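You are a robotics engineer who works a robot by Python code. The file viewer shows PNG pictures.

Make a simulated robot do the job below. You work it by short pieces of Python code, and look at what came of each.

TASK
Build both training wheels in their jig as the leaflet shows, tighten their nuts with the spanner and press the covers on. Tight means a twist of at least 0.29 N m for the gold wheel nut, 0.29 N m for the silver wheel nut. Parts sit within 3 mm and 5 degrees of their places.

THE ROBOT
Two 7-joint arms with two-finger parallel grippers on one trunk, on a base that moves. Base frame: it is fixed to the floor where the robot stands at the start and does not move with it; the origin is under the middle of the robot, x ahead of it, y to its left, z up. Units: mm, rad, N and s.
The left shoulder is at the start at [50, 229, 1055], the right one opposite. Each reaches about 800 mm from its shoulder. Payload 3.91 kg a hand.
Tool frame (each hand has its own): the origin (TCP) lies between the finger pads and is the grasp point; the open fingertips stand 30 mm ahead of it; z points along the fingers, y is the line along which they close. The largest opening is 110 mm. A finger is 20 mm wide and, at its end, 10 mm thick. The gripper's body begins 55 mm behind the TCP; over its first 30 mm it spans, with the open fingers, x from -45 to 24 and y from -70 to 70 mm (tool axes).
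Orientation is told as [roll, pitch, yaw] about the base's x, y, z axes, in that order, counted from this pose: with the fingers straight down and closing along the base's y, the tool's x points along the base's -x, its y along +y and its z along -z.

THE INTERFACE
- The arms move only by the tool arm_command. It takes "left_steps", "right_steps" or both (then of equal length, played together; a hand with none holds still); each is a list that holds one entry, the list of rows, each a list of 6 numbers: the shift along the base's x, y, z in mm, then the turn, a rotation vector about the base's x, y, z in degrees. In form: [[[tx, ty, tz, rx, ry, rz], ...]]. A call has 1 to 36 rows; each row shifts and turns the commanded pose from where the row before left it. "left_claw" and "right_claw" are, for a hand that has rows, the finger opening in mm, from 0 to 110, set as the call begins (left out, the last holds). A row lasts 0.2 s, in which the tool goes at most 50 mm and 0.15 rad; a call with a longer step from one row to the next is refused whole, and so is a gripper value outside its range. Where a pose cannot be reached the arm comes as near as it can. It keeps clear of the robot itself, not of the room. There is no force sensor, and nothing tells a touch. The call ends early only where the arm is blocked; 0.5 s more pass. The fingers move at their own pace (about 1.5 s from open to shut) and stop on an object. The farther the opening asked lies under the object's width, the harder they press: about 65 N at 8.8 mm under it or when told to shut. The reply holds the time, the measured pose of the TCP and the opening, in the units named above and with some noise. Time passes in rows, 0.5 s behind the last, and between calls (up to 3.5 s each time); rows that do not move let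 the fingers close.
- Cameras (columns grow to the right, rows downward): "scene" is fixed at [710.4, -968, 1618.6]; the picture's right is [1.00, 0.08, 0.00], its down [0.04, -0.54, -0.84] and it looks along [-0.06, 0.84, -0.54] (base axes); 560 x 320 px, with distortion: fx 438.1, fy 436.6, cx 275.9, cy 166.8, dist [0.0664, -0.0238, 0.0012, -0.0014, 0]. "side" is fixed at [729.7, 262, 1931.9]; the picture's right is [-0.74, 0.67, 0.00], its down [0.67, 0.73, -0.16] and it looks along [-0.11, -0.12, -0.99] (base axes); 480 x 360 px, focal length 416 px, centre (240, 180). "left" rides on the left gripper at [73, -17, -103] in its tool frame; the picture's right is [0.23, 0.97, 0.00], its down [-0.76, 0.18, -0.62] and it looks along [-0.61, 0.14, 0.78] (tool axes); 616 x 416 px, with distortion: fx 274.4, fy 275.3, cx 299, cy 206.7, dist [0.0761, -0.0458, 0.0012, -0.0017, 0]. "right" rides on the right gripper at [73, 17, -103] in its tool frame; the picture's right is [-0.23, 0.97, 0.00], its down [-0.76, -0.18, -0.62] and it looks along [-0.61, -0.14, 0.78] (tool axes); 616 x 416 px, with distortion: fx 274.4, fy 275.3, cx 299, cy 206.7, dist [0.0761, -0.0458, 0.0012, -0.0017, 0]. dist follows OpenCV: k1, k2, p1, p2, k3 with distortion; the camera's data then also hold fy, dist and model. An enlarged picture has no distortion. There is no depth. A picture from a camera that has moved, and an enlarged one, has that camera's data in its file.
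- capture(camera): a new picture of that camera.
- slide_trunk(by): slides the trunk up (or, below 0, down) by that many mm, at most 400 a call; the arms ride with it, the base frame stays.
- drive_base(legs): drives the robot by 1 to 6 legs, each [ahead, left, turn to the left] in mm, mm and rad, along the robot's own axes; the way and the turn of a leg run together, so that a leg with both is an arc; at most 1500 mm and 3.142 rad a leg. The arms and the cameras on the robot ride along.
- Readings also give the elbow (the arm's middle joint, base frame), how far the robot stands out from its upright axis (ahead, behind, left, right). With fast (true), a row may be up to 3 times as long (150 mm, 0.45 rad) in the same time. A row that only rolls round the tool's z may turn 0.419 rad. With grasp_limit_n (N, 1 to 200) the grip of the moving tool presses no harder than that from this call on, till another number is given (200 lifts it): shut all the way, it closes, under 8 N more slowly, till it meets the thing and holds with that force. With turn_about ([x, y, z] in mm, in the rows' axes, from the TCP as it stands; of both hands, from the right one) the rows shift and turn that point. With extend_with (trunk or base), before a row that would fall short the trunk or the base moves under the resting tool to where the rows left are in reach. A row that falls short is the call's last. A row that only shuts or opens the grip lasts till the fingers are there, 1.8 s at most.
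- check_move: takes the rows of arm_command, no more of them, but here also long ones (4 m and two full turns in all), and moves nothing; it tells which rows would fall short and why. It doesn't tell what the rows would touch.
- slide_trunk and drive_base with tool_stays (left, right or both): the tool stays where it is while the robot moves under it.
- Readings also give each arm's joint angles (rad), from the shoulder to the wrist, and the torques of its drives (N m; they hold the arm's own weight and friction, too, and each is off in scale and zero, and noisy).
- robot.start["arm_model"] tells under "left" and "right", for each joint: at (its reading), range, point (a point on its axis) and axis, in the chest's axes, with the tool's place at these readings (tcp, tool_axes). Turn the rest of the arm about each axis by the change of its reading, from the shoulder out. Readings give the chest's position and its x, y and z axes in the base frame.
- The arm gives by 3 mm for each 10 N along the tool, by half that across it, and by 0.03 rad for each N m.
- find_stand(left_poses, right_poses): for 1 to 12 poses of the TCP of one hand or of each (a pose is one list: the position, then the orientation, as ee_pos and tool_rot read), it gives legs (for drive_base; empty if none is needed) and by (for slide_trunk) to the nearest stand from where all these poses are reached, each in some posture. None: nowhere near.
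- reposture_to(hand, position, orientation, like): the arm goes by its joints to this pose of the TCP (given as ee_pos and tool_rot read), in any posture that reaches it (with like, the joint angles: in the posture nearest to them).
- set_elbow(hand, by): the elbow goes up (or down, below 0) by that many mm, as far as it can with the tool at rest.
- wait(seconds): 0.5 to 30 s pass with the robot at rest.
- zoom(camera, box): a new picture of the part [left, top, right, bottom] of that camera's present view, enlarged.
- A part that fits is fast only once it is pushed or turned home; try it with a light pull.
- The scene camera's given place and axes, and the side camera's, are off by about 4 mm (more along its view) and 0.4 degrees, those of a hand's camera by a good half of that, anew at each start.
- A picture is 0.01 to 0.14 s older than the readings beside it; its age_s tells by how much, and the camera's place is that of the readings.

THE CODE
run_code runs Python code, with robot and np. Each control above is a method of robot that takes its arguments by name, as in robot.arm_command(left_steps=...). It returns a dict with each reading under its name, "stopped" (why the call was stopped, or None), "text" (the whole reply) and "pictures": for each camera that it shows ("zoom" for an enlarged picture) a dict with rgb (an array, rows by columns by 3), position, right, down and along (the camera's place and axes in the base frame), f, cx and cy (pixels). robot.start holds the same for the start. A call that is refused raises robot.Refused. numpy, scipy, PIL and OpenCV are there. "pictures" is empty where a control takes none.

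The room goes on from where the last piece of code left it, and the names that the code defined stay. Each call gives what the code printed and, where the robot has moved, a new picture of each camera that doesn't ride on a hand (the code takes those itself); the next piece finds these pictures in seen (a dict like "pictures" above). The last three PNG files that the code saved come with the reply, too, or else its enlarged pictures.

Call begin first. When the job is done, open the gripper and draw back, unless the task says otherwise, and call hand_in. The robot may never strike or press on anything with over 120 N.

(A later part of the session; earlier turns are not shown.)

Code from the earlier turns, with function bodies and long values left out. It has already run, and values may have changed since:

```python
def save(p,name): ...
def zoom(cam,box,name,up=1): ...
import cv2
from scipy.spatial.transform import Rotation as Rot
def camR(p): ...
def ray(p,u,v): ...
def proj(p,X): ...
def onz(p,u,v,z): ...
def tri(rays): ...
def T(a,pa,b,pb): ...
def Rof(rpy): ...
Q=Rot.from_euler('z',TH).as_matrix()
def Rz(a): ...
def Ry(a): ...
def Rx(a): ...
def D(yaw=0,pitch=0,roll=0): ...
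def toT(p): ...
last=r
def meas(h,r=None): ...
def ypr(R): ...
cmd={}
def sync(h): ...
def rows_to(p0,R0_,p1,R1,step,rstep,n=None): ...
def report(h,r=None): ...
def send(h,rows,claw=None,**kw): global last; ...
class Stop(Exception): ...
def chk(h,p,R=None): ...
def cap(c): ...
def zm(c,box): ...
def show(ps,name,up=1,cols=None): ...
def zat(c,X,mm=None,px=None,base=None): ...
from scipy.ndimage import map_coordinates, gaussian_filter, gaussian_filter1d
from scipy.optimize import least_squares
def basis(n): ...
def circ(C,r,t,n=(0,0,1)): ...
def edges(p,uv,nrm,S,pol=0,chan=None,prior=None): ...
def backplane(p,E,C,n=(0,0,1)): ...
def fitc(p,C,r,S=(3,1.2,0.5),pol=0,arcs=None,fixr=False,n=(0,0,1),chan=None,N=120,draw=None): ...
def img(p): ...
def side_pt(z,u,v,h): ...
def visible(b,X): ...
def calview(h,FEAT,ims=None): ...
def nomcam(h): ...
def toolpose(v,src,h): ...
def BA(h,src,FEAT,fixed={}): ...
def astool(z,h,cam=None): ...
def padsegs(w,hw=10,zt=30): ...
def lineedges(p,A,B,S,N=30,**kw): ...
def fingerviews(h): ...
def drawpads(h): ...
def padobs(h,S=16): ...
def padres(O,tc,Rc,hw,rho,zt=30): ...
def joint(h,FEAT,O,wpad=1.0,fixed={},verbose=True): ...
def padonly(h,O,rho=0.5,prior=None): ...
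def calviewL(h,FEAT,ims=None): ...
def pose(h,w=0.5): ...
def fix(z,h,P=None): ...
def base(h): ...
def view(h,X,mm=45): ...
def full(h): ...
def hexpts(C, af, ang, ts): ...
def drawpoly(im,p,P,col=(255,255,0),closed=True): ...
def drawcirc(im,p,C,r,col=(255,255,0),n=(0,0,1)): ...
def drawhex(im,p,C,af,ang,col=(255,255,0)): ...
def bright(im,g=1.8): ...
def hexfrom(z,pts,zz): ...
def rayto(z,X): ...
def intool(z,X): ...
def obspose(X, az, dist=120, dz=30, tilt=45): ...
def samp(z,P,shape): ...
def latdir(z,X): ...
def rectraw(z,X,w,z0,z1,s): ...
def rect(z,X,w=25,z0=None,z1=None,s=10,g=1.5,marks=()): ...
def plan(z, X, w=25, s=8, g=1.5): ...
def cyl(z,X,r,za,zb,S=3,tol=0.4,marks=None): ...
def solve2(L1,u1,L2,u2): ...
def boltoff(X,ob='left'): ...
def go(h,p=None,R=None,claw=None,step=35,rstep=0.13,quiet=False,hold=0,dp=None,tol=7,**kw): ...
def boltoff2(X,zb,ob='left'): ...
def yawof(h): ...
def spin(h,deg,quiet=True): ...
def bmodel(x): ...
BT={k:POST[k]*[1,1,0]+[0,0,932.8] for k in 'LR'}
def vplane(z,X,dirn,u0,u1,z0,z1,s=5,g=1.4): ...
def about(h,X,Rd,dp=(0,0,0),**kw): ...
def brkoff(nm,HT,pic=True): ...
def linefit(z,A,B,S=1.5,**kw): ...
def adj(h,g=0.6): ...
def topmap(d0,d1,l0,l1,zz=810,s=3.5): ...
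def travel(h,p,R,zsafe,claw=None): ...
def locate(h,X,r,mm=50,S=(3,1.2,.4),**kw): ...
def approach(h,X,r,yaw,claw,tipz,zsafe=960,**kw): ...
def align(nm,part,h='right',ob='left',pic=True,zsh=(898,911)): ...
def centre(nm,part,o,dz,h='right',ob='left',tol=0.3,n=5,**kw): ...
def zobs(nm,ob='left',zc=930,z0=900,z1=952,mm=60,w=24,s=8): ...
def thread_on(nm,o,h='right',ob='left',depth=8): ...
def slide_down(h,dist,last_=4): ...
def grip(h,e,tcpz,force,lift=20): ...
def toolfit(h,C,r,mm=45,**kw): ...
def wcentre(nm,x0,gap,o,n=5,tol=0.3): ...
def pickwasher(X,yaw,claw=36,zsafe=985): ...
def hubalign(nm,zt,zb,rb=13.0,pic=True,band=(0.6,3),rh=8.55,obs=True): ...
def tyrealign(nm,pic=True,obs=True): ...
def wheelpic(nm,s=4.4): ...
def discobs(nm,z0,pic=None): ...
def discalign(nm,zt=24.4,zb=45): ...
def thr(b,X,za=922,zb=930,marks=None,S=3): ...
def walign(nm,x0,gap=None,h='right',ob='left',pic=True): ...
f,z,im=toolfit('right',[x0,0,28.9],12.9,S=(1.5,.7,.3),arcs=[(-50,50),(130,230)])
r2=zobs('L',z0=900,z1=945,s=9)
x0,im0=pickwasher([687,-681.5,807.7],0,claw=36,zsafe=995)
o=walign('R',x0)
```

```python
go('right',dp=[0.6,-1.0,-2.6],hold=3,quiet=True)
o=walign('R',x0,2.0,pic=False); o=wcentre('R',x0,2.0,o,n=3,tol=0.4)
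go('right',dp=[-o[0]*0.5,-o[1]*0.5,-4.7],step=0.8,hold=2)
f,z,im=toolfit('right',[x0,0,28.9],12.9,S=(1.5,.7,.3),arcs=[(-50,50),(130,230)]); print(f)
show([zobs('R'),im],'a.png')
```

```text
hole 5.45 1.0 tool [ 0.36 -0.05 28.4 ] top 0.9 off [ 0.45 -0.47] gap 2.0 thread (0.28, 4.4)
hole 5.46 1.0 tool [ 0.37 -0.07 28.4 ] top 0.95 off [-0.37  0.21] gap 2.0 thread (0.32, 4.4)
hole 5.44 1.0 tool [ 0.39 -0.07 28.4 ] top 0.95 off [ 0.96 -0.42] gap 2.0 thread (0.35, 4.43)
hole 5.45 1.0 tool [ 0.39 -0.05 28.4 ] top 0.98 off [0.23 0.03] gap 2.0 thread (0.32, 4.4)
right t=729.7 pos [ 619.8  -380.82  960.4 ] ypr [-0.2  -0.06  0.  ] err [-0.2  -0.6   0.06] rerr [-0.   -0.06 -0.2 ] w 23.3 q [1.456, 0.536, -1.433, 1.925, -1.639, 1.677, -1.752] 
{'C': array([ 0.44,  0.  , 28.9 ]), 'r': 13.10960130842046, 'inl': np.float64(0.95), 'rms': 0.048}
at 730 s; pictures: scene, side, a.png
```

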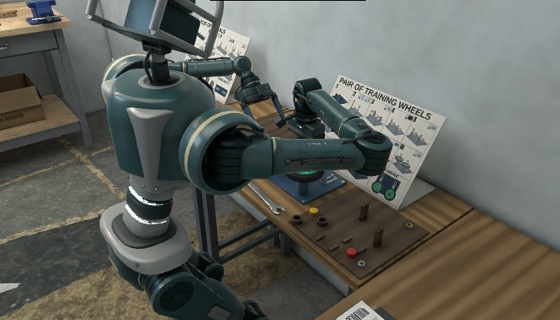

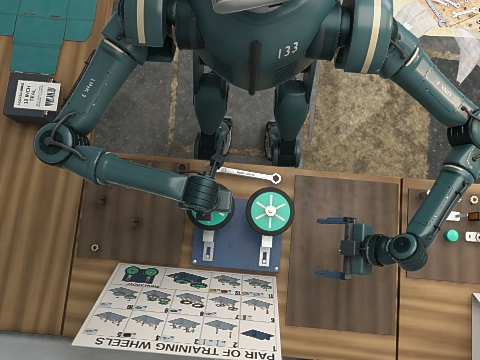

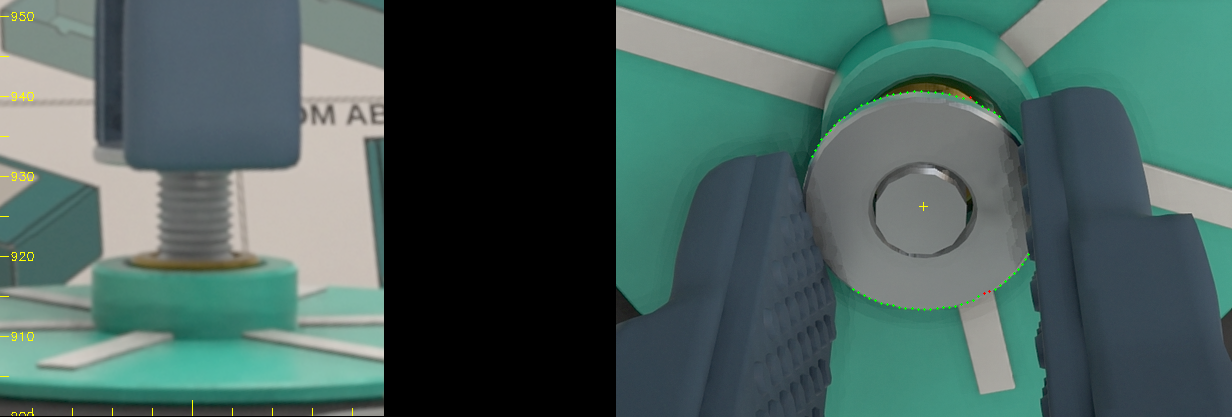

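```python
go('right',dp=[0,0,-11.6],step=2,hold=2)
go('right',claw=34,hold=2,quiet=True)
go('right',dp=[0,0,45],step=12,quiet=True)
r2=zobs('R',z0=900,z1=945,s=9)
NG=np.array([749,-683,814.])
travel('right',[NG[0]+30,NG[1],885],D(0),995,34)
z=view('right',NG,30); 
show([r2,plan(z,NG,17,12,1.3),bright(img(z),1.3)[:,108:508]],'a.png',cols=3); NV=z
```

```text
right t=731.4 pos [ 619.94 -380.81  948.1 ] ypr [-0.2  -0.06  0.  ] err [-0.06 -0.6  -0.64] rerr [-0.   -0.06 -0.2 ] w 23.3 q [1.436, 0.536, -1.449, 1.925, -1.663, 1.66, -1.754]
at 738 s; pictures: scene, side, a.png
```

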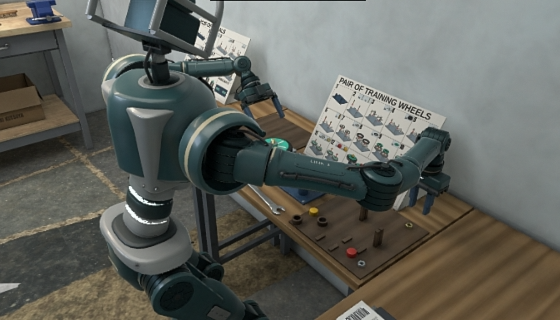

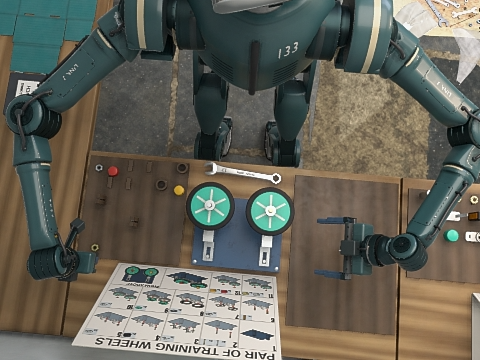

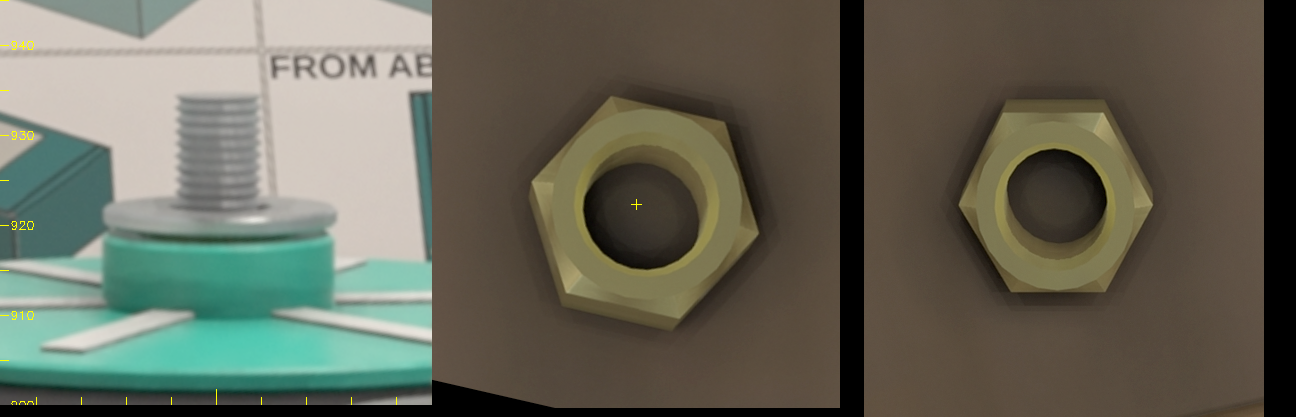

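```python
def fithex(z,C,af,ang,sides=range(6),S=(1.2,.5),draw=None,fixaf=True,**kw):
    C=np.array(C,float)
    for s in S:
        pts=[]
        for k,(A,B) in enumerate(hexpts(C,af,ang,(0.2,0.8))):
            if k not in sides: continue
            sc=z['f']/((C-z['position'])@z['along']); E,b,ok=lineedges(z,A,B,s*sc,N=14,**kw)
            if draw is not None and s==S[-1]:
                for e_ in E[ok]: cv2.circle(draw,(int(e_[0]),int(e_[1])),1,(255,0,255),-1)
            pts+=[(k,x) for x in backplane(z,E[ok],C)]
        K=np.array([p[0] for p in pts]); Xs=np.array([p[1][:2] for p in pts])
        def f(q):
            t=np.radians(q[2]+30+60*K); return np.r_[(Xs[:,0]-q[0])*np.cos(t)+(Xs[:,1]-q[1])*np.sin(t)-q[3]/2,(q[3]-af)*(10 if fixaf else 0.01),(q[0]-C[0])*0.01,(q[1]-C[1])*0.01]
        r_=least_squares(f,[C[0],C[1],ang,af],loss='cauchy',f_scale=0.08); C=np.r_[r_.x[:2],C[2]]; ang=r_.x[2]; af=r_.x[3]
    return dict(C=C,ang=round(ang,2),af=round(af,2),inl=round(float(np.mean(np.abs(r_.fun)<0.12)),2))
NK=dict(arcs=None,S=(1.5,.7,.3))
def picknut(N,yaw,claw=28,zsafe=900):
    travel('right',[N[0],N[1],880],D(yaw),zsafe,claw)
    near=[(yaw+180-16-70,yaw+180-16+70)]
    f,z,im=locate('right',N,5.3,mm=35,S=(2,.8,.3),arcs=near,pol=1); print(f); assert f['inl']>0.6
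    e=f['C']-z['tool'][0]
    go('right',dp=[e[0],e[1],849-z['tool'][0][2]],step=12,hold=2,quiet=True)
    f,z,im=locate('right',f['C'],5.3,mm=35,S=(1.5,.8,.3),arcs=near,pol=1); e=f['C']-z['tool'][0]; print(f,intool(z,f['C']))
    go('right',dp=[e[0],e[1],838.8-z['tool'][0][2]],step=4,hold=2,quiet=True)
    f,z,im=locate('right',f['C'],5.3,mm=35,S=(1.5,.8,.3),arcs=near,pol=1); e=f['C']-z['tool'][0]; print(f,intool(z,f['C']))
    if np.linalg.norm(e[:2])>0.6: go('right',dp=[e[0],e[1],0],hold=2,quiet=True)
    go('right',claw=0,hold=3,grasp_limit_n=25)
    go('right',dp=[0,0,15],step=4,hold=1,quiet=True)
    f,z,im2=toolfit('right',[0,0,24.5],5.3,mm=35,S=(1.5,.8,.3),arcs=[(20,160)]); print('held',f)
    return [im,im2]
ims=picknut(np.array([748.8,-683.7,813.5]),-42.85)
show(ims,'a.png')
```

```text
{'C': array([ 749.51, -682.24,  813.5 ]), 'r': 5.195496480276654, 'inl': np.float64(1.0), 'rms': 0.011}
{'C': array([ 749.18, -682.19,  813.5 ]), 'r': 5.179760077820767, 'inl': np.float64(1.0), 'rms': 0.011} [ 0.2   0.53 35.89]
{'C': array([ 751.78, -685.95,  813.5 ]), 'r': 9.208885415694823, 'inl': np.float64(0.46), 'rms': 0.084} [-4.63  1.69 26.31]
right t=746.3 pos [ 753.09 -683.66  838.3 ] ypr [-42.89  -0.11   0.11] err [-1.14  0.08  0.01] rerr [ 0.01 -0.16 -0.04] w 16.0 q [1.264, 0.908, -1.443, 1.232, -1.71, 1.398, -2.061] 
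held {'C': array([ 0.23,  2.35, 24.5 ]), 'r': 3.205416485489467, 'inl': np.float64(0.63), 'rms': 0.066}
at 747 s; pictures: scene, side, a.png
```

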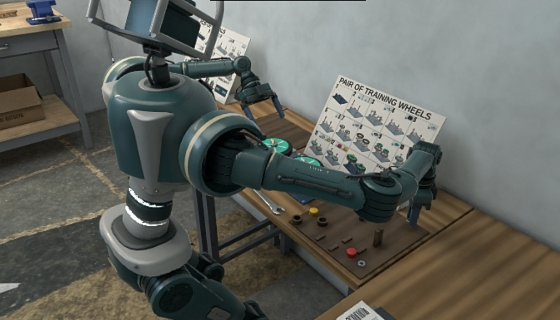

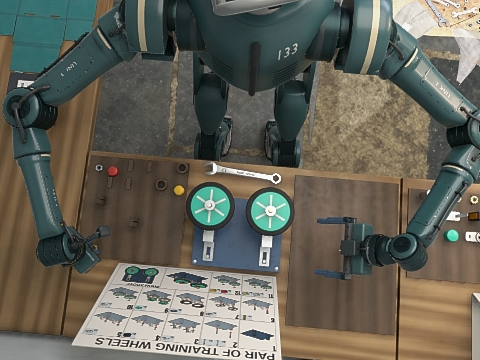

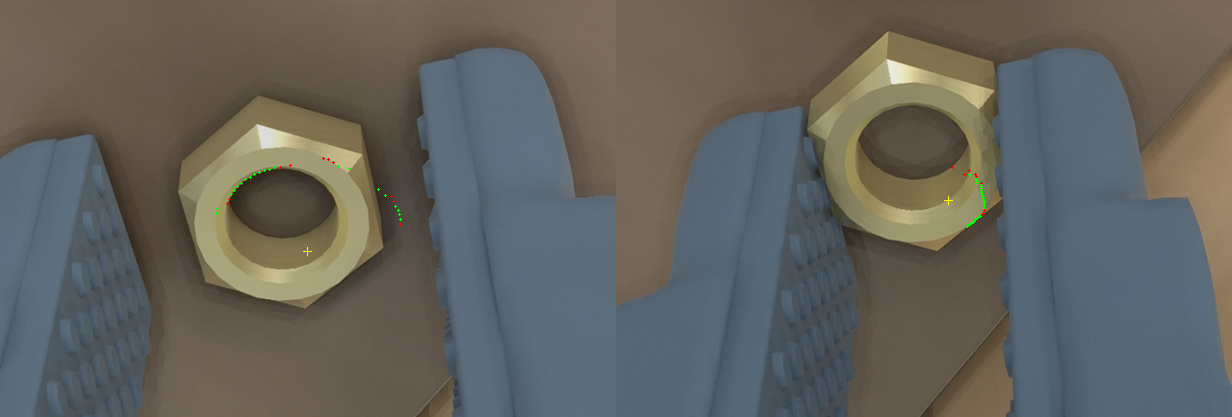

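```python
def nuttool(zt,C0=(0,0),span=3):
    h='right'; C=np.array([C0[0],C0[1],zt]); b=astool(base(h),h); uv=proj(b,C)[0]; hh=35; hw=hh*616/416
    z=astool(zm(h,[uv[0]-hw,uv[1]-hh,uv[0]+hw,uv[1]+hh]),h)
    # tool-frame angles: with n=+z, u=+x (toward the camera), v=+y
    c=[g for g in (fitc(z,C+[dx,dy,0],5.19,S=(1.0,.5,.3),arcs=[(-55,85)],fixr=True,pol=0) for dx in np.arange(-span,span+.1,1.5) for dy in (-1.5,0,1.5)) if g]
    def score(g):
        o=fitc(z,g['C']+[0,0,-0.6],8.05,S=(.5,.3),arcs=[(-180,180)]) ; return g['inl']-g['rms']*3+(o['inl']*0.5 if o and np.linalg.norm((o['C']-g['C'])[:2])<0.7 else 0)
    c.sort(key=lambda g:-g['inl']); g=max(c[:6],key=score); im=bright(img(z),1.4); drawcirc(im,z,g['C'],5.19,(255,0,255))
    return g,z,im
g,z,im=nuttool(25.2,(5,0)); print('held',g)
go('right',dp=[0,0,-15],step=3,hold=2)
go('right',claw=28,hold=2,quiet=True)
g,z,im1=nuttool(25.2,(5,0)); print('free',g)
R=cmd['right'][1]; go('right',dp=R[:,0]*g['C'][0]+R[:,1]*g['C'][1],step=3,hold=3,quiet=True)
g,z,im2=nuttool(25.2); print('moved',g)
show([im,im2],'a.png')
```

```text
held {'C': array([ 4.65,  0.09, 25.2 ]), 'r': 5.19, 'inl': np.float64(0.93), 'rms': 0.013}
right t=748.9 pos [ 754.8  -684.01  838.8 ] ypr [-42.89  -0.11   0.11] err [ 0.58 -0.28  0.51] rerr [ 0.01 -0.16 -0.04] w 16.0 q [1.264, 0.909, -1.44, 1.234, -1.712, 1.4, -2.061] 
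free {'C': array([ 4.91,  0.17, 25.2 ]), 'r': 5.19, 'inl': np.float64(1.0), 'rms': 0.015}
moved {'C': array([-0.29, -0.45, 25.2 ]), 'r': 5.19, 'inl': np.float64(1.0), 'rms': 0.033}
at 751 s; pictures: scene, side, a.png
```

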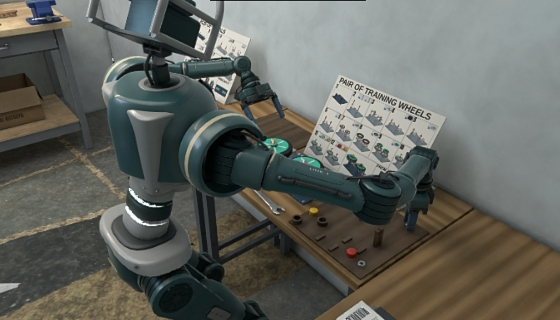

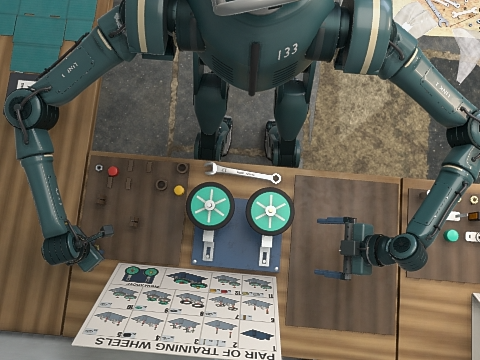

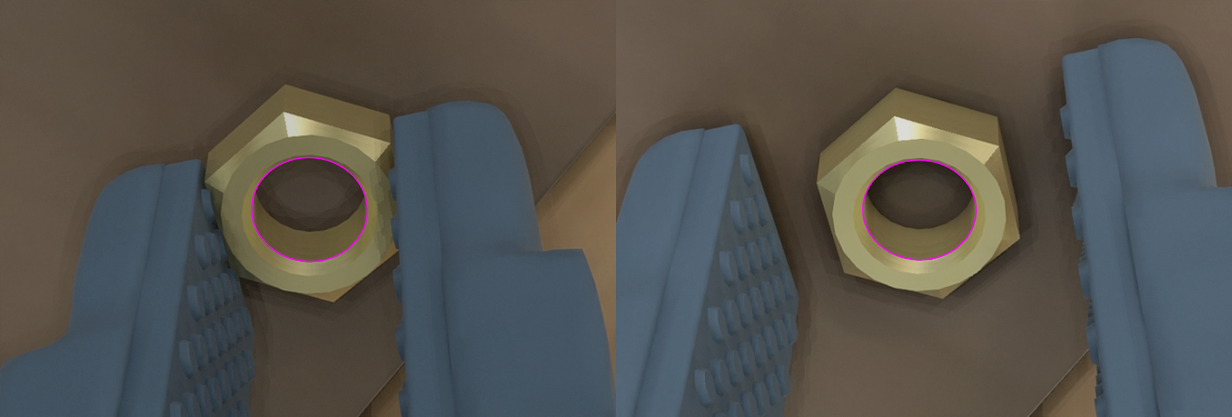

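```python
go('right',claw=0,hold=3,grasp_limit_n=25)
go('right',dp=[0,0,15],step=4,hold=1,quiet=True)
g,z,im=nuttool(25.2); print('held',g); NT=g['C']
travel('right',[BT['L'][0],BT['L'][1],969.5],D(0),1000)
def nalign(nm,gap=None,pic=True,zt=25.2):
    X=BT[nm]; p,R=pose('right'); g,zt_,im=nuttool(zt,span=1.5); a=fix(zt_,'right'); Cn=p+R@g['C']
    b=view('left',[X[0],X[1],930],60); La=latdir(a,X); Lb=latdir(b,X); mb=[]
    ub,rb=thr(b,X,923,931,marks=mb)
    zb=Cn[2]-7.4; ztop=X[2] if gap is None else zb-gap
    yw=ypr(R)[0]
    cands=[g_ for g_ in (fitc(a,np.r_[Cn[:2]+[dx,dy],ztop],4.92,S=(0.6,0.4,.3),arcs=[(yw-55,yw+25)],fixr=True) for dx in (-1.2,0,1.2) for dy in (-0.8,0,0.8)) if g_]
    best=max(cands,key=lambda g:g['inl']); drawcirc(im,a,best['C'],4.92,(0,255,255)); o1=(Cn-best['C'])[:2]
    print(f"nut {g['inl']} {g['C']} top {best['inl']} off {o1} gap {zb-ztop:.1f} thread {ub,rb} Lb {Lb}")
    if pic: show([rect(b,X,20,912,950,s=11,marks=mb+[(ub-9.8,932,945),(ub+9.8,932,945)]),im],'a.png')
    return o1
o=nalign('L')
```

```text
right t=752.8 pos [ 748.89 -681.43  839.6 ] ypr [-42.89  -0.11   0.11] err [-1.85 -1.16  1.31] rerr [ 0.01 -0.16 -0.04] w 16.4 q [1.258, 0.915, -1.442, 1.26, -1.716, 1.4, -2.042] 
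held {'C': array([-0.46,  0.06, 25.2 ]), 'r': 5.19, 'inl': np.float64(0.83), 'rms': 0.065}
nut 1.0 [-0.5   0.05 25.2 ] top 0.85 off [ 0.01 -0.22] gap 4.8 thread (0.48, 4.3) Lb [-0.98  0.21  0.  ]
at 760 s; pictures: scene, side, a.png
```

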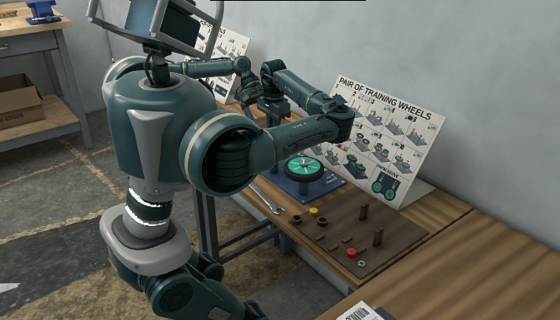

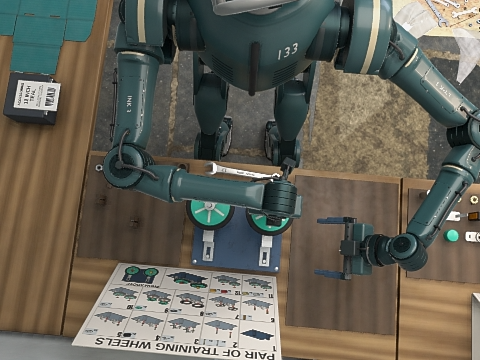

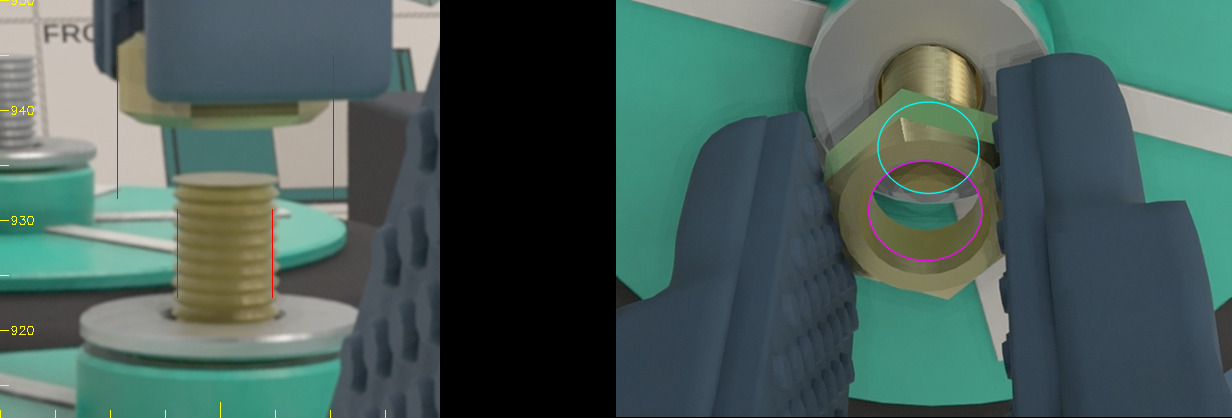

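```python
go('left',dp=[-20,0,0],quiet=True,hold=1)
go('right',dp=[0,0.2,-3.8],hold=3,quiet=True)
o=nalign('L',1.5,pic=False)
for i in range(3):
    if np.linalg.norm(o)<0.35: break
    go('right',dp=[-o[0]*0.7,-o[1]*0.7,0],hold=2,quiet=True); o=nalign('L',1.5,pic=False)
def npic(nm,s=10): return zobs(nm,z0=912,z1=948,w=15,s=s)
ims=[npic('L')]
for k in range(3):
    go('right',dp=[-o[0]*0.5*(k==0),-o[1]*0.5*(k==0),-1.6],step=0.8,hold=2); ims.append(npic('L')); print(last['right_joint torques'])
show(ims,'a.png',cols=4)
```

```text
nut 1.0 [-0.5   0.05 25.2 ] top 0.88 off [-0.33 -0.2 ] gap 1.5 thread (0.5, 4.32) Lb [-0.99  0.14  0.  ]
nut 1.0 [-0.5   0.05 25.2 ] top 0.96 off [-0.16 -0.23] gap 1.5 thread (0.52, 4.35) Lb [-0.99  0.14  0.  ]
right t=763.9 pos [ 620.05 -229.71  964.6 ] ypr [-0.09  0.06  0.17] err [ 0.42  1.45 -0.04] rerr [ 0.17  0.06 -0.09] w 16.4 q [1.497, 0.059, -1.452, 1.562, -1.646, 1.681, -1.639] 
[12.54, 1.2, 6.17, 0.77, 0.01, 0.03, 0.01]
right t=764.8 pos [ 619.88 -230.92  963.6 ] ypr [-0.09  0.06  0.17] err [0.26 0.24 0.56] rerr [ 0.17  0.06 -0.09] w 16.4 q [1.494, 0.059, -1.454, 1.562, -1.648, 1.677, -1.639] 
[12.03, 1.05, 5.97, 0.6, 0.01, 0.02, -0.03]
right t=765.7 pos [ 619.22 -230.17  963.7 ] ypr [-0.09  0.06  0.17] err [-0.41  0.99  2.26] rerr [ 0.17  0.06 -0.09] w 16.4 q [1.492, 0.059, -1.456, 1.564, -1.649, 1.676, -1.637] 
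[12.61, 0.77, 6.36, 0.56, -0.01, -0.02, -0.03]
at 766 s; pictures: scene, side, a.png
```

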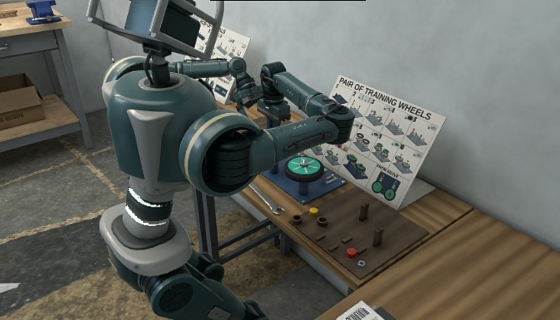

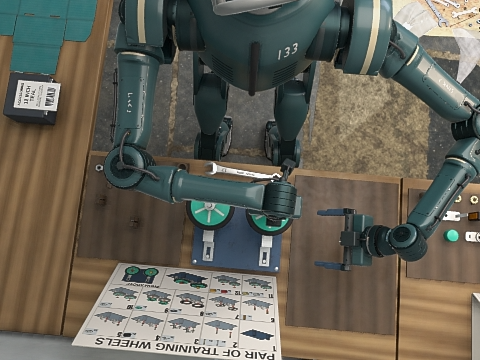

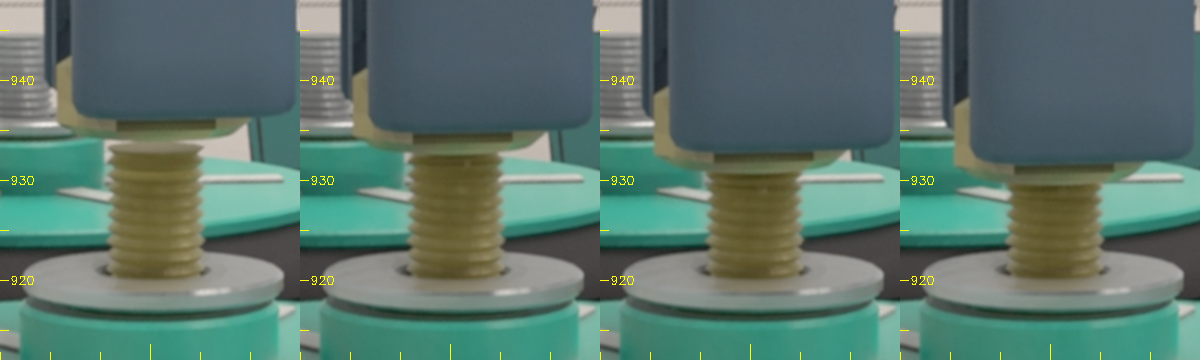

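```python
def fingerz(nm,b=None,u=(-2,4)):
    X=BT[nm]; b=b or view('left',[X[0],X[1],930],60); ri,us,vs=rectraw(b,X,12,915,950,20); ri=ri.astype(float)
    pr=ri[:,(us>u[0])&(us<u[1])].mean(1); bl=pr[:,2]-pr[:,0]; g_=-gaussian_filter1d(bl,3,order=1)
    return round(float(vs[g_.argmax()]),2)
print(fingerz('L'),cmd['right'][0][2]); ims=[]
for k in range(4):
    z0=fingerz('L'); go('right',dp=[0,0,-1.3],step=0.7,hold=2,quiet=True); z1=fingerz('L'); ims.append(npic('L')); print(z1,round(cmd['right'][0][2],2),meas('right')[0],last['right_joint torques'])
    if z0-z1<0.4: break
show(ims,'a.png',cols=4)
```

```text
931.52 961.4399999999999
930.42 960.14 [ 618.48 -231.12  961.7 ] [12.47, 1.14, 6.24, 0.53, 0.01, 0.04, 0.0]
928.12 958.84 [ 619.47 -231.08  959.6 ] [12.23, 1.23, 6.06, 0.53, 0.02, 0.0, 0.01]
926.92 957.54 [ 619.56 -231.71  958.2 ] [12.73, 0.54, 6.3, 0.37, -0.03, -0.04, -0.02]
926.88 956.24 [ 619.93 -232.05  958.2 ] [11.81, 1.93, 5.41, 0.17, -0.27, 0.18, -0.03]
at 769 s; pictures: scene, side, a.png
```

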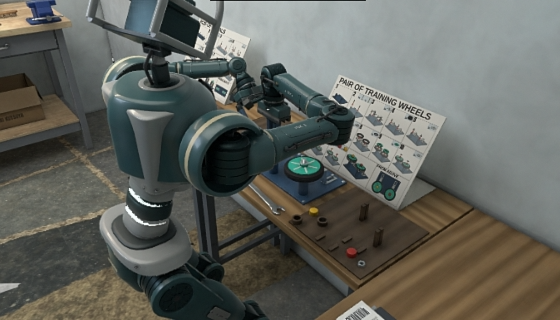

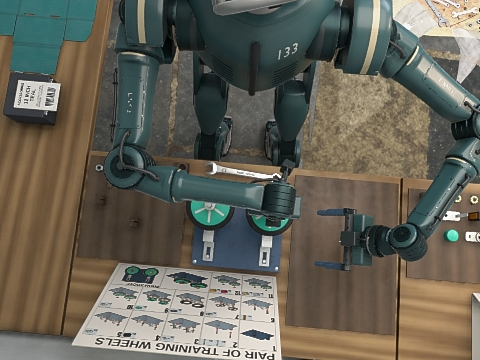

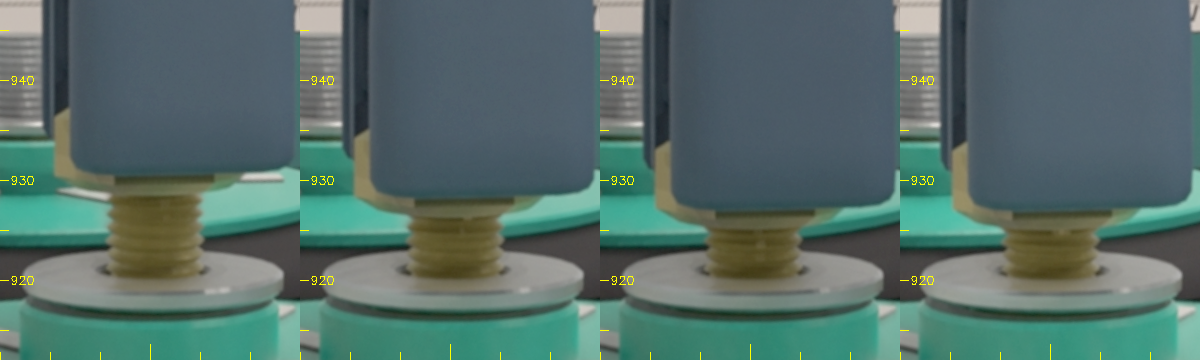

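```python
def turn(h,deg,Ct,dz=0,per=8,hold=2,**kw):
    """turn about the upright line through the tool point Ct (deg>0: anticlockwise from above)"""
    p,R=cmd[h]; C=p+R@np.array(Ct,float); n=max(1,int(np.ceil(abs(deg)/per))); rows=[]; pp=p
    for k in range(1,n+1):
        Rk=Rz(deg*k/n); pk=C+Rk@(p-C)+[0,0,dz*k/n]
        rows.append(list(map(float,np.r_[Q@(pk-pp),0,0,deg/n]))); pp=pk
    t=robot.check_move(**{h+'_steps':[rows[:36]]})['text']
    if 'every row is in reach' not in t: print(t); raise Stop('not in reach')
    r=send(h,rows+[[0]*6]*hold,**kw); cmd[h]=(pp,Rz(deg)@R); m=meas(h)
    bad=np.linalg.norm(m[0]-pp)>7 or np.degrees(Rot.from_matrix(m[1]@cmd[h][1].T).magnitude())>4
    if bad or r['stopped']: report(h); print(r['text']); raise Stop('turn')
    return m[0]-pp
def tq(h='right',n=3):
    T=[last[h+'_joint torques']]+[robot.wait(seconds=0.5)[h+'_joint torques'] for i in range(n-1)]
    return np.mean(T,0)
go('right',dp=[-0.4,0,0],hold=1,quiet=True)
ims=[]
for k in range(4):
    e=turn('right',-45,NT,dz=-0.19); ims.append(npic('L')); print(yawof('right'),e,last['right_gripper_width'],last['right_joint torques'])
print(fingerz('L'))
show(ims,'a.png',cols=4)
```

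```text
-45.00000000000001 [ 0.59 -0.66  1.95] 16.4 [11.07, 1.2, 5.3, 0.67, -0.01, 0.08, 0.09]
-90.0 [0.8  0.45 2.04] 16.4 [12.91, 0.02, 6.05, 0.54, 0.08, 0.06, -0.02]
-135.0 [1.03 0.42 2.13] 16.4 [12.26, -0.44, 6.21, 0.82, 0.08, 0.0, -0.08]
180.0 [ 0.96 -0.33  3.12] 16.4 [12.49, 0.67, 6.33, 0.83, 0.14, 0.06, -0.04]
924.33
at 777 s; pictures: scene, side, a.png
```

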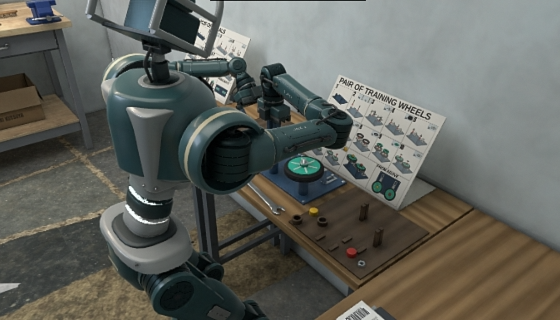

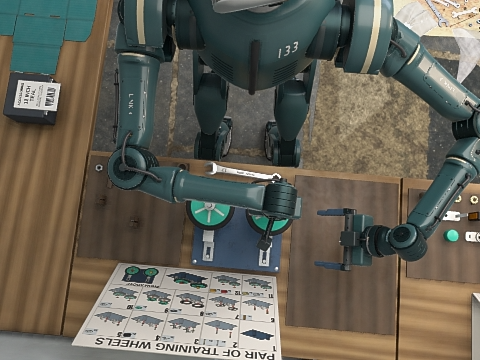

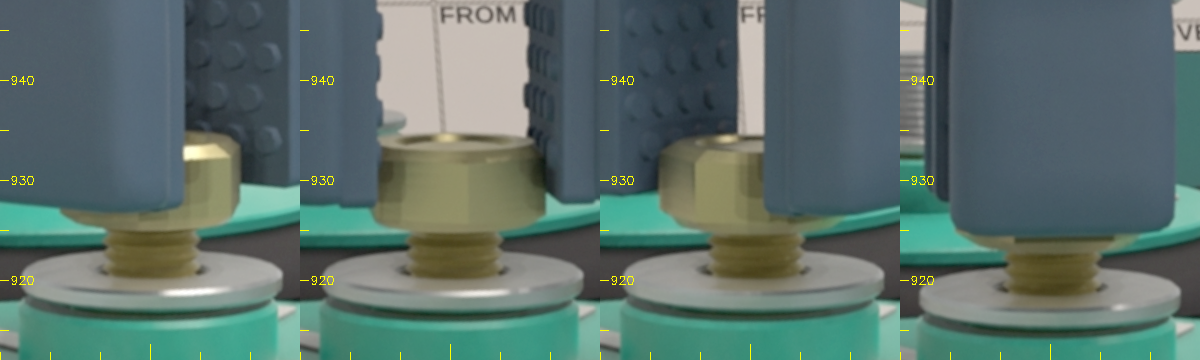

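```python
e=turn('right',-75,NT,dz=0.4); print(e,last['right_joint torques'],last['right_joint angles'])
go('right',dp=[0,0,0.5],hold=1,quiet=True)
go('right',claw=32,hold=2,quiet=True)
spin('right',165)
r1=zobs('L',z0=914,z1=938,w=15,s=18,mm=40)
spin('right',135); go('right',hold=2)
g,z,im=nuttool(25.5); print(g)
show([r1,im],'a.png')
```

```text
[ 0.17 -1.44  1.52] [12.29, -0.21, 6.19, 1.15, -0.01, 0.02, -0.06] [1.381, 0.044, -1.367, 1.555, -1.765, 1.766, 2.794]
right t=785.6 pos [ 618.85 -231.6   958.4 ] ypr [44.72  0.06  0.11] err [-1.02 -0.07  2.02] rerr [ 0.04  0.12 -0.28] w 32.4 q [1.527, 0.065, -1.517, 1.56, -1.613, 1.621, -2.421] 
{'C': array([ 0.78,  0.22, 25.5 ]), 'r': 5.19, 'inl': np.float64(0.74), 'rms': 0.067}
at 786 s; pictures: scene, side, a.png
```

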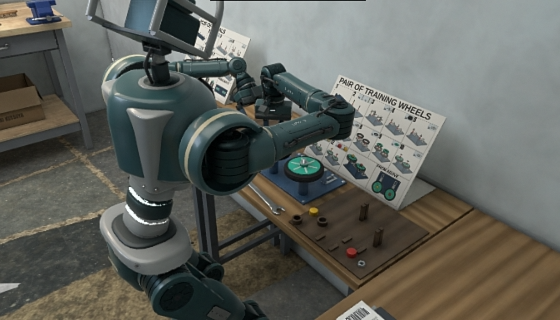

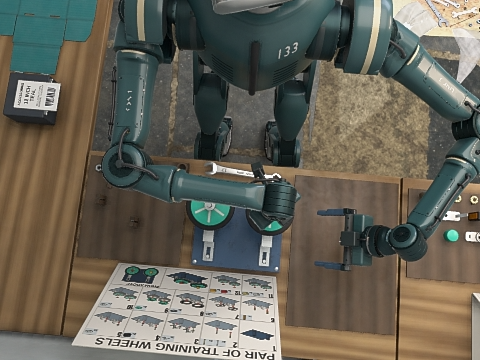

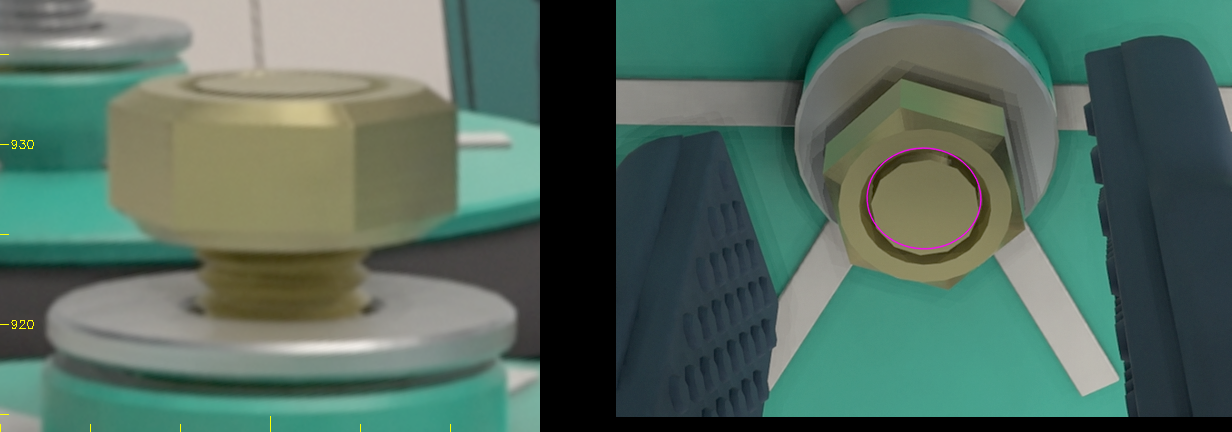

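```python
Cn=cmd['right'][0]+D(-255)@NT; print(Cn,cmd['right'][0])
go('right',[Cn[0],Cn[1],cmd['right'][0][2]],hold=1,quiet=True)
def stroke(nm,deg=300,force=12,seg=60,tmax=0.13):
    go('right',claw=0,hold=4,grasp_limit_n=force,quiet=True); w0=last['right_gripper_width']; done=0; log=[]
    while done<deg-1e-6:
        d=min(seg,deg-done); turn('right',-d,[0,0,25],dz=-1.5*d/360,per=12,hold=1); done+=d
        log.append((last['right_joint torques'][6],last['right_gripper_width']))
        if last['right_gripper_width']>w0+0.7 or abs(log[-1][0])>tmax: print('resistance'); break
    print(w0,log,'yaw',yawof('right'))
    go('right',claw=32,hold=2,quiet=True)
    return done
def rewind(nm,deg):
    y=yawof('right'); a=(-90-y)%180
    if a<=deg:
        if a>0: spin('right',a)
        r1=zobs(nm,z0=914,z1=938,w=15,s=13,mm=40); spin('right',deg-a) if deg>a else None
    else: spin('right',deg); r1=zobs(nm,z0=914,z1=938,w=15,s=13,mm=40)
    return r1
ims=[]
for k in range(2):
    d=stroke('L'); ims.append(rewind('L',d))
    if d<300: break
show(ims,'a.png')
```

```text
[ 619.68 -231.1   931.18] [ 619.87 -231.53  956.38]
16.5 [(-0.06, 16.5), (-0.04, 16.5), (0.02, 16.5), (0.04, 16.5), (0.04, 16.5)] yaw 105.00000000000001
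16.9 [(0.06, 16.9), (0.03, 16.9), (0.02, 16.9), (0.02, 16.9), (0.05, 16.4)] yaw 105.00000000000001
at 815 s; pictures: scene, side, a.png
```

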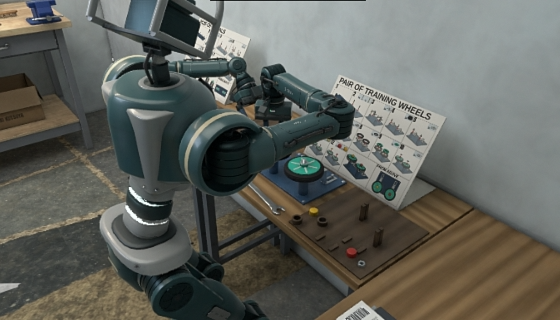

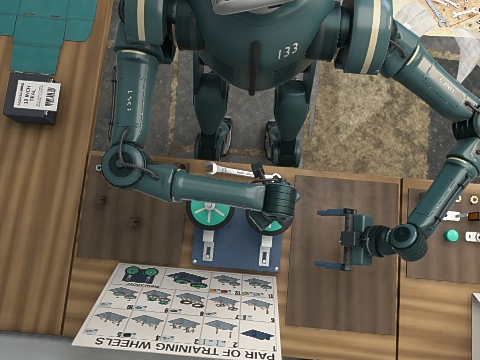

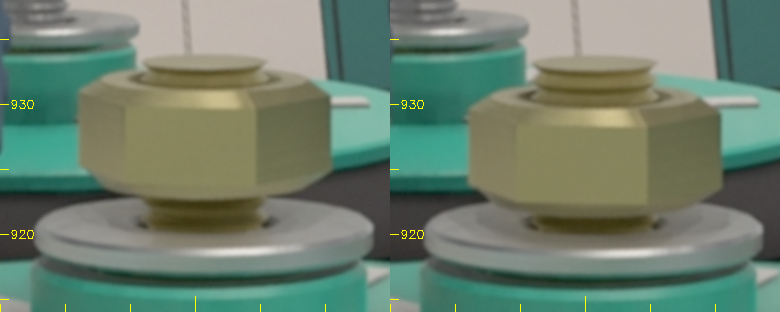

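```python
d=stroke('L',300,force=8,seg=30,tmax=0.11); print(d); show(rewind('L',d if d%60==0 else d-d%60),'a.png')
```

```text
17.0 [(-0.07, 17.0), (0.05, 17.0), (0.06, 17.0), (-0.04, 17.0), (0.03, 17.0), (0.02, 17.0), (0.08, 17.0), (0.06, 17.0), (0.09, 17.0), (0.06, 17.0)] yaw 105.00000000000003
300
at 833 s; pictures: scene, side, a.png
```

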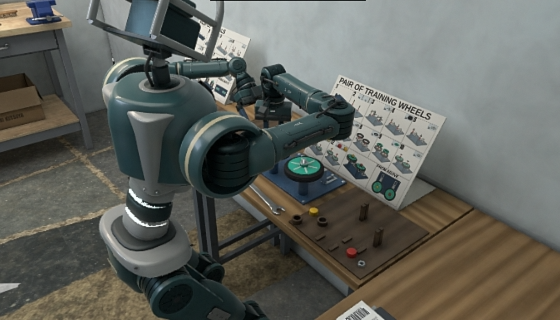

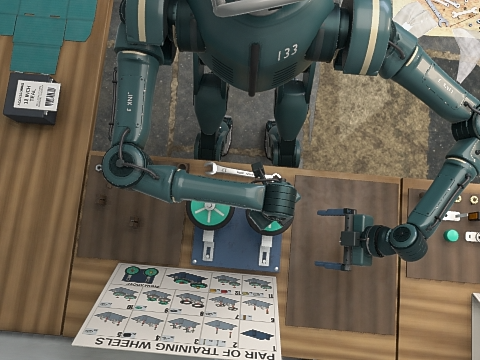

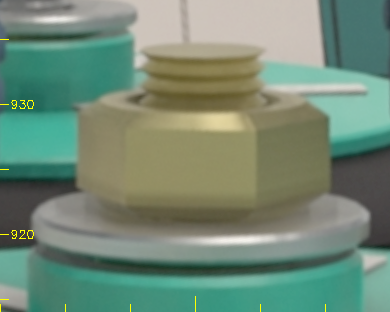

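```python
def snug(nm,maxdeg=240,force=5,seg=10):
    go('right',claw=0,hold=7,grasp_limit_n=force,quiet=True); w0=last['right_gripper_width']; done=0; log=[]
    while done<maxdeg:
        turn('right',-seg,[0,0,25],dz=-1.5*seg/360,per=10,hold=1); done+=seg
        log.append((done,last['right_joint torques'][6],last['right_gripper_width']))
        if last['right_gripper_width']>w0+0.35 or abs(log[-1][1])>0.15: print('resistance'); break
    print(w0,log,'yaw',yawof('right'),tq())
    return done
d=snug('L')
g,z,im=nuttool(25.5)
show([zobs('L',z0=914,z1=938,w=15,s=16,mm=40),im],'a.png')
```

```text
resistance
16.8 [(10, 0.03, 16.8), (20, 0.06, 16.8), (30, 0.03, 16.8), (40, 0.03, 16.8), (50, -0.04, 16.8), (60, -0.04, 16.8), (70, 0.06, 16.7), (80, 0.06, 16.6), (90, 0.03, 16.6), (100, 0.1, 16.6), (110, 0.11, 16.6), (120, 0.1, 16.6), (130, 0.11, 16.6), (140, 0.1, 16.6), (150, 0.09, 16.6), (160, 0.11, 16.6), (170, 0.06, 16.6), (180, 0.03, 16.9), (190, 0.11, 16.9), (200, 0.17, 17.1)] yaw -154.9999999999999 [13.54  0.77  7.28  0.47 -0.06  0.02  0.09]
at 850 s; pictures: scene, side, a.png
```

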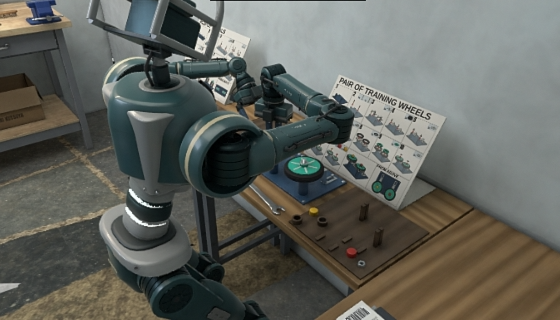

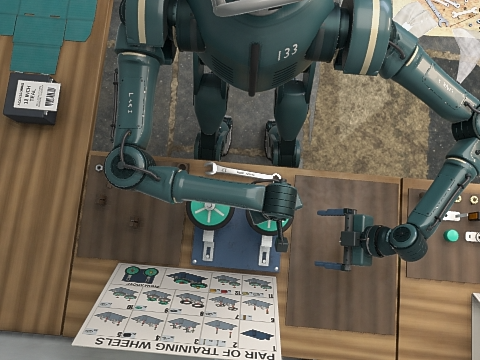

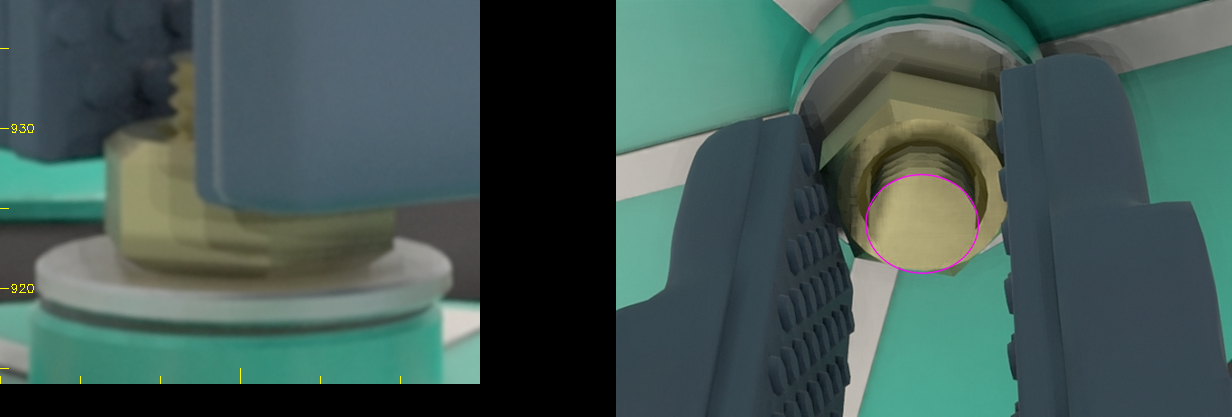

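```python
go('right',claw=32,hold=2,quiet=True)
go('right',dp=[0,0,45],step=10,quiet=True)
r1=zobs('L',z0=914,z1=938,w=15,s=16,mm=40)
spin('right',65)
NS=np.array([534,-703,814.])
travel('right',[NS[0],NS[1]-30,885],D(-90),1000,30)
z=view('right',NS,30); im=bright(img(z),1.3)
c=[fithex(z,NS-[0,0,1.5],17,a0,S=(1.5,.6,.3)) for a0 in range(0,60,10)]; print(c)
show([r1,plan(z,NS,16,12,1.3)],'a.png',cols=2)
```

```text
[{'C': array([ 534.23, -702.68,  812.5 ]), 'ang': np.float64(2.94), 'af': np.float64(16.89), 'inl': 0.9}, {'C': array([ 534.23, -702.68,  812.5 ]), 'ang': np.float64(2.94), 'af': np.float64(16.88), 'inl': 0.9}, {'C': array([ 534.23, -702.68,  812.5 ]), 'ang': np.float64(2.91), 'af': np.float64(16.9), 'inl': 0.92}, {'C': array([ 534.71, -702.5 ,  812.5 ]), 'ang': np.float64(34.07), 'af': np.float64(17.0), 'inl': 0.54}, {'C': array([ 534.26, -702.61,  812.5 ]), 'ang': np.float64(63.03), 'af': np.float64(16.77), 'inl': 0.72}, {'C': array([ 534.23, -702.67,  812.5 ]), 'ang': np.float64(62.93), 'af': np.float64(16.88), 'inl': 0.89}]
at 859 s; pictures: scene, side, a.png
```

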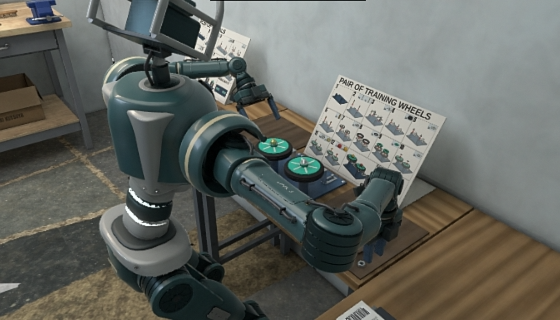

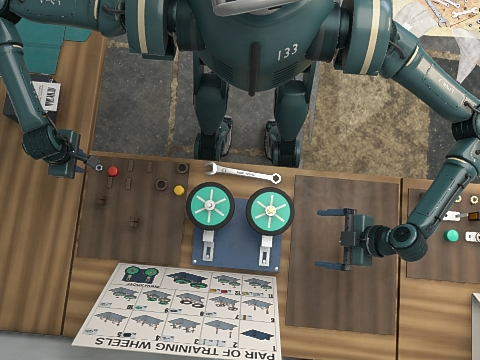

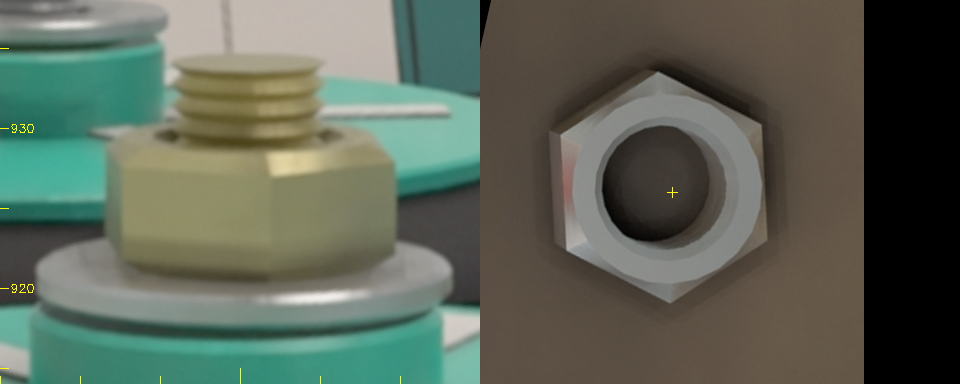

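```python
NS=np.array([534.2,-702.7,813.5])
go('right',[NS[0],NS[1],870],D(-57.1),claw=28,hold=3,quiet=True); adj('right')
g,z,im=nuttool(pose('right')[0][2]-813.5); R=cmd['right'][1]; print(g); assert np.linalg.norm(g['C'][:2])<3.5
go('right',dp=R[:,0]*g['C'][0]+R[:,1]*g['C'][1]+[0,0,838.7-pose('right')[0][2]],step=6,hold=3)
g,z,im=nuttool(25.2); print(g); assert np.linalg.norm(g['C'][:2])<2.5
if np.linalg.norm(g['C'][:2])>0.6: go('right',dp=R[:,0]*g['C'][0]+R[:,1]*g['C'][1],hold=3,quiet=True)
go('right',claw=0,hold=3,grasp_limit_n=25)
go('right',dp=[0,0,15],step=4,hold=1,quiet=True)
g,z,im=nuttool(25.2); print('held',g); NT=g['C']
go('left',dp=[20,0,0],quiet=True,hold=1)
travel('right',[BT['R'][0],BT['R'][1],969],D(0),1000)
o=nalign('R')
```

```text
{'C': array([ 0.43, -0.81, 58.82]), 'r': 5.19, 'inl': np.float64(1.0), 'rms': 0.011}
right t=863.4 pos [ 533.58 -701.07  838.9 ] ypr [-57.32   0.17   0.11] err [0.15 1.77 0.78] rerr [ 0.21 -0.   -0.22] w 27.7 q [1.127, 1.576, -1.531, 2.115, -1.782, 1.225, -1.56] 
{'C': array([ 0.05,  0.26, 25.2 ]), 'r': 5.19, 'inl': np.float64(0.72), 'rms': 0.016}
right t=865.2 pos [ 533.58 -701.07  839.  ] ypr [-57.32   0.17   0.11] err [0.15 1.77 0.88] rerr [ 0.21 -0.   -0.22] w 16.1 q [1.127, 1.576, -1.531, 2.115, -1.782, 1.225, -1.56] 
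held {'C': array([ 0.17,  0.11, 25.2 ]), 'r': 5.19, 'inl': np.float64(0.93), 'rms': 0.034}
nut 1.0 [ 0.16  0.1  25.2 ] top 0.88 off [-0.57  1.59] gap 5.5 thread (0.7, 4.42) Lb [-0.99  0.14  0.  ]
at 872 s; pictures: scene, side, a.png
```

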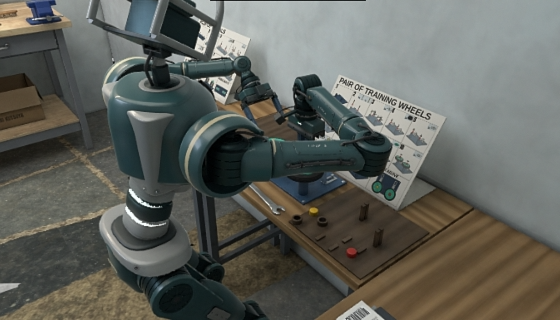

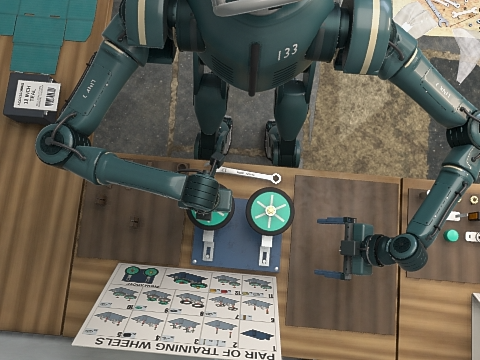

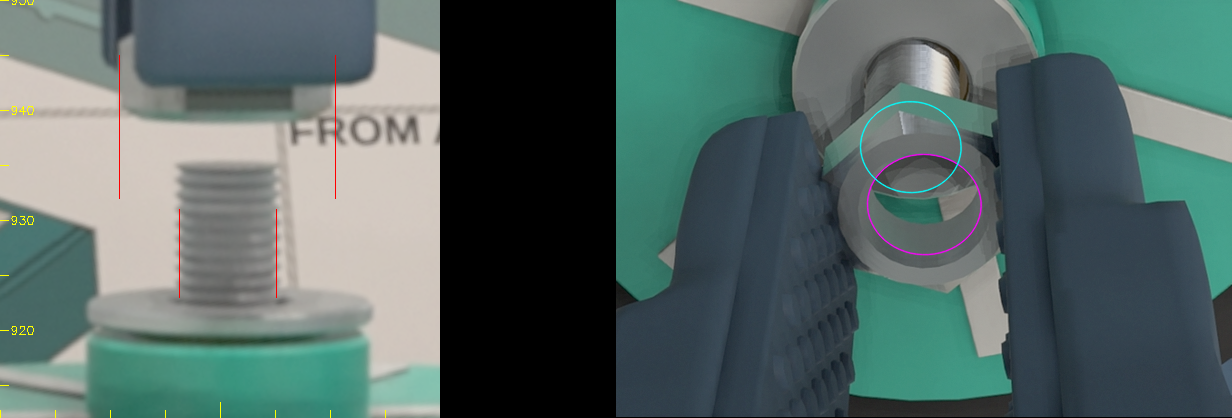

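```python
go('right',dp=[-0.1,-1.1,-3],hold=3,quiet=True)
o=nalign('R',1.4)
```

```text
nut 1.0 [ 0.16  0.1  25.2 ] top 1.0 off [0.03 0.08] gap 1.4 thread (0.67, 4.4) Lb [-0.99  0.14  0.  ]
at 873 s; pictures: scene, side, a.png
```

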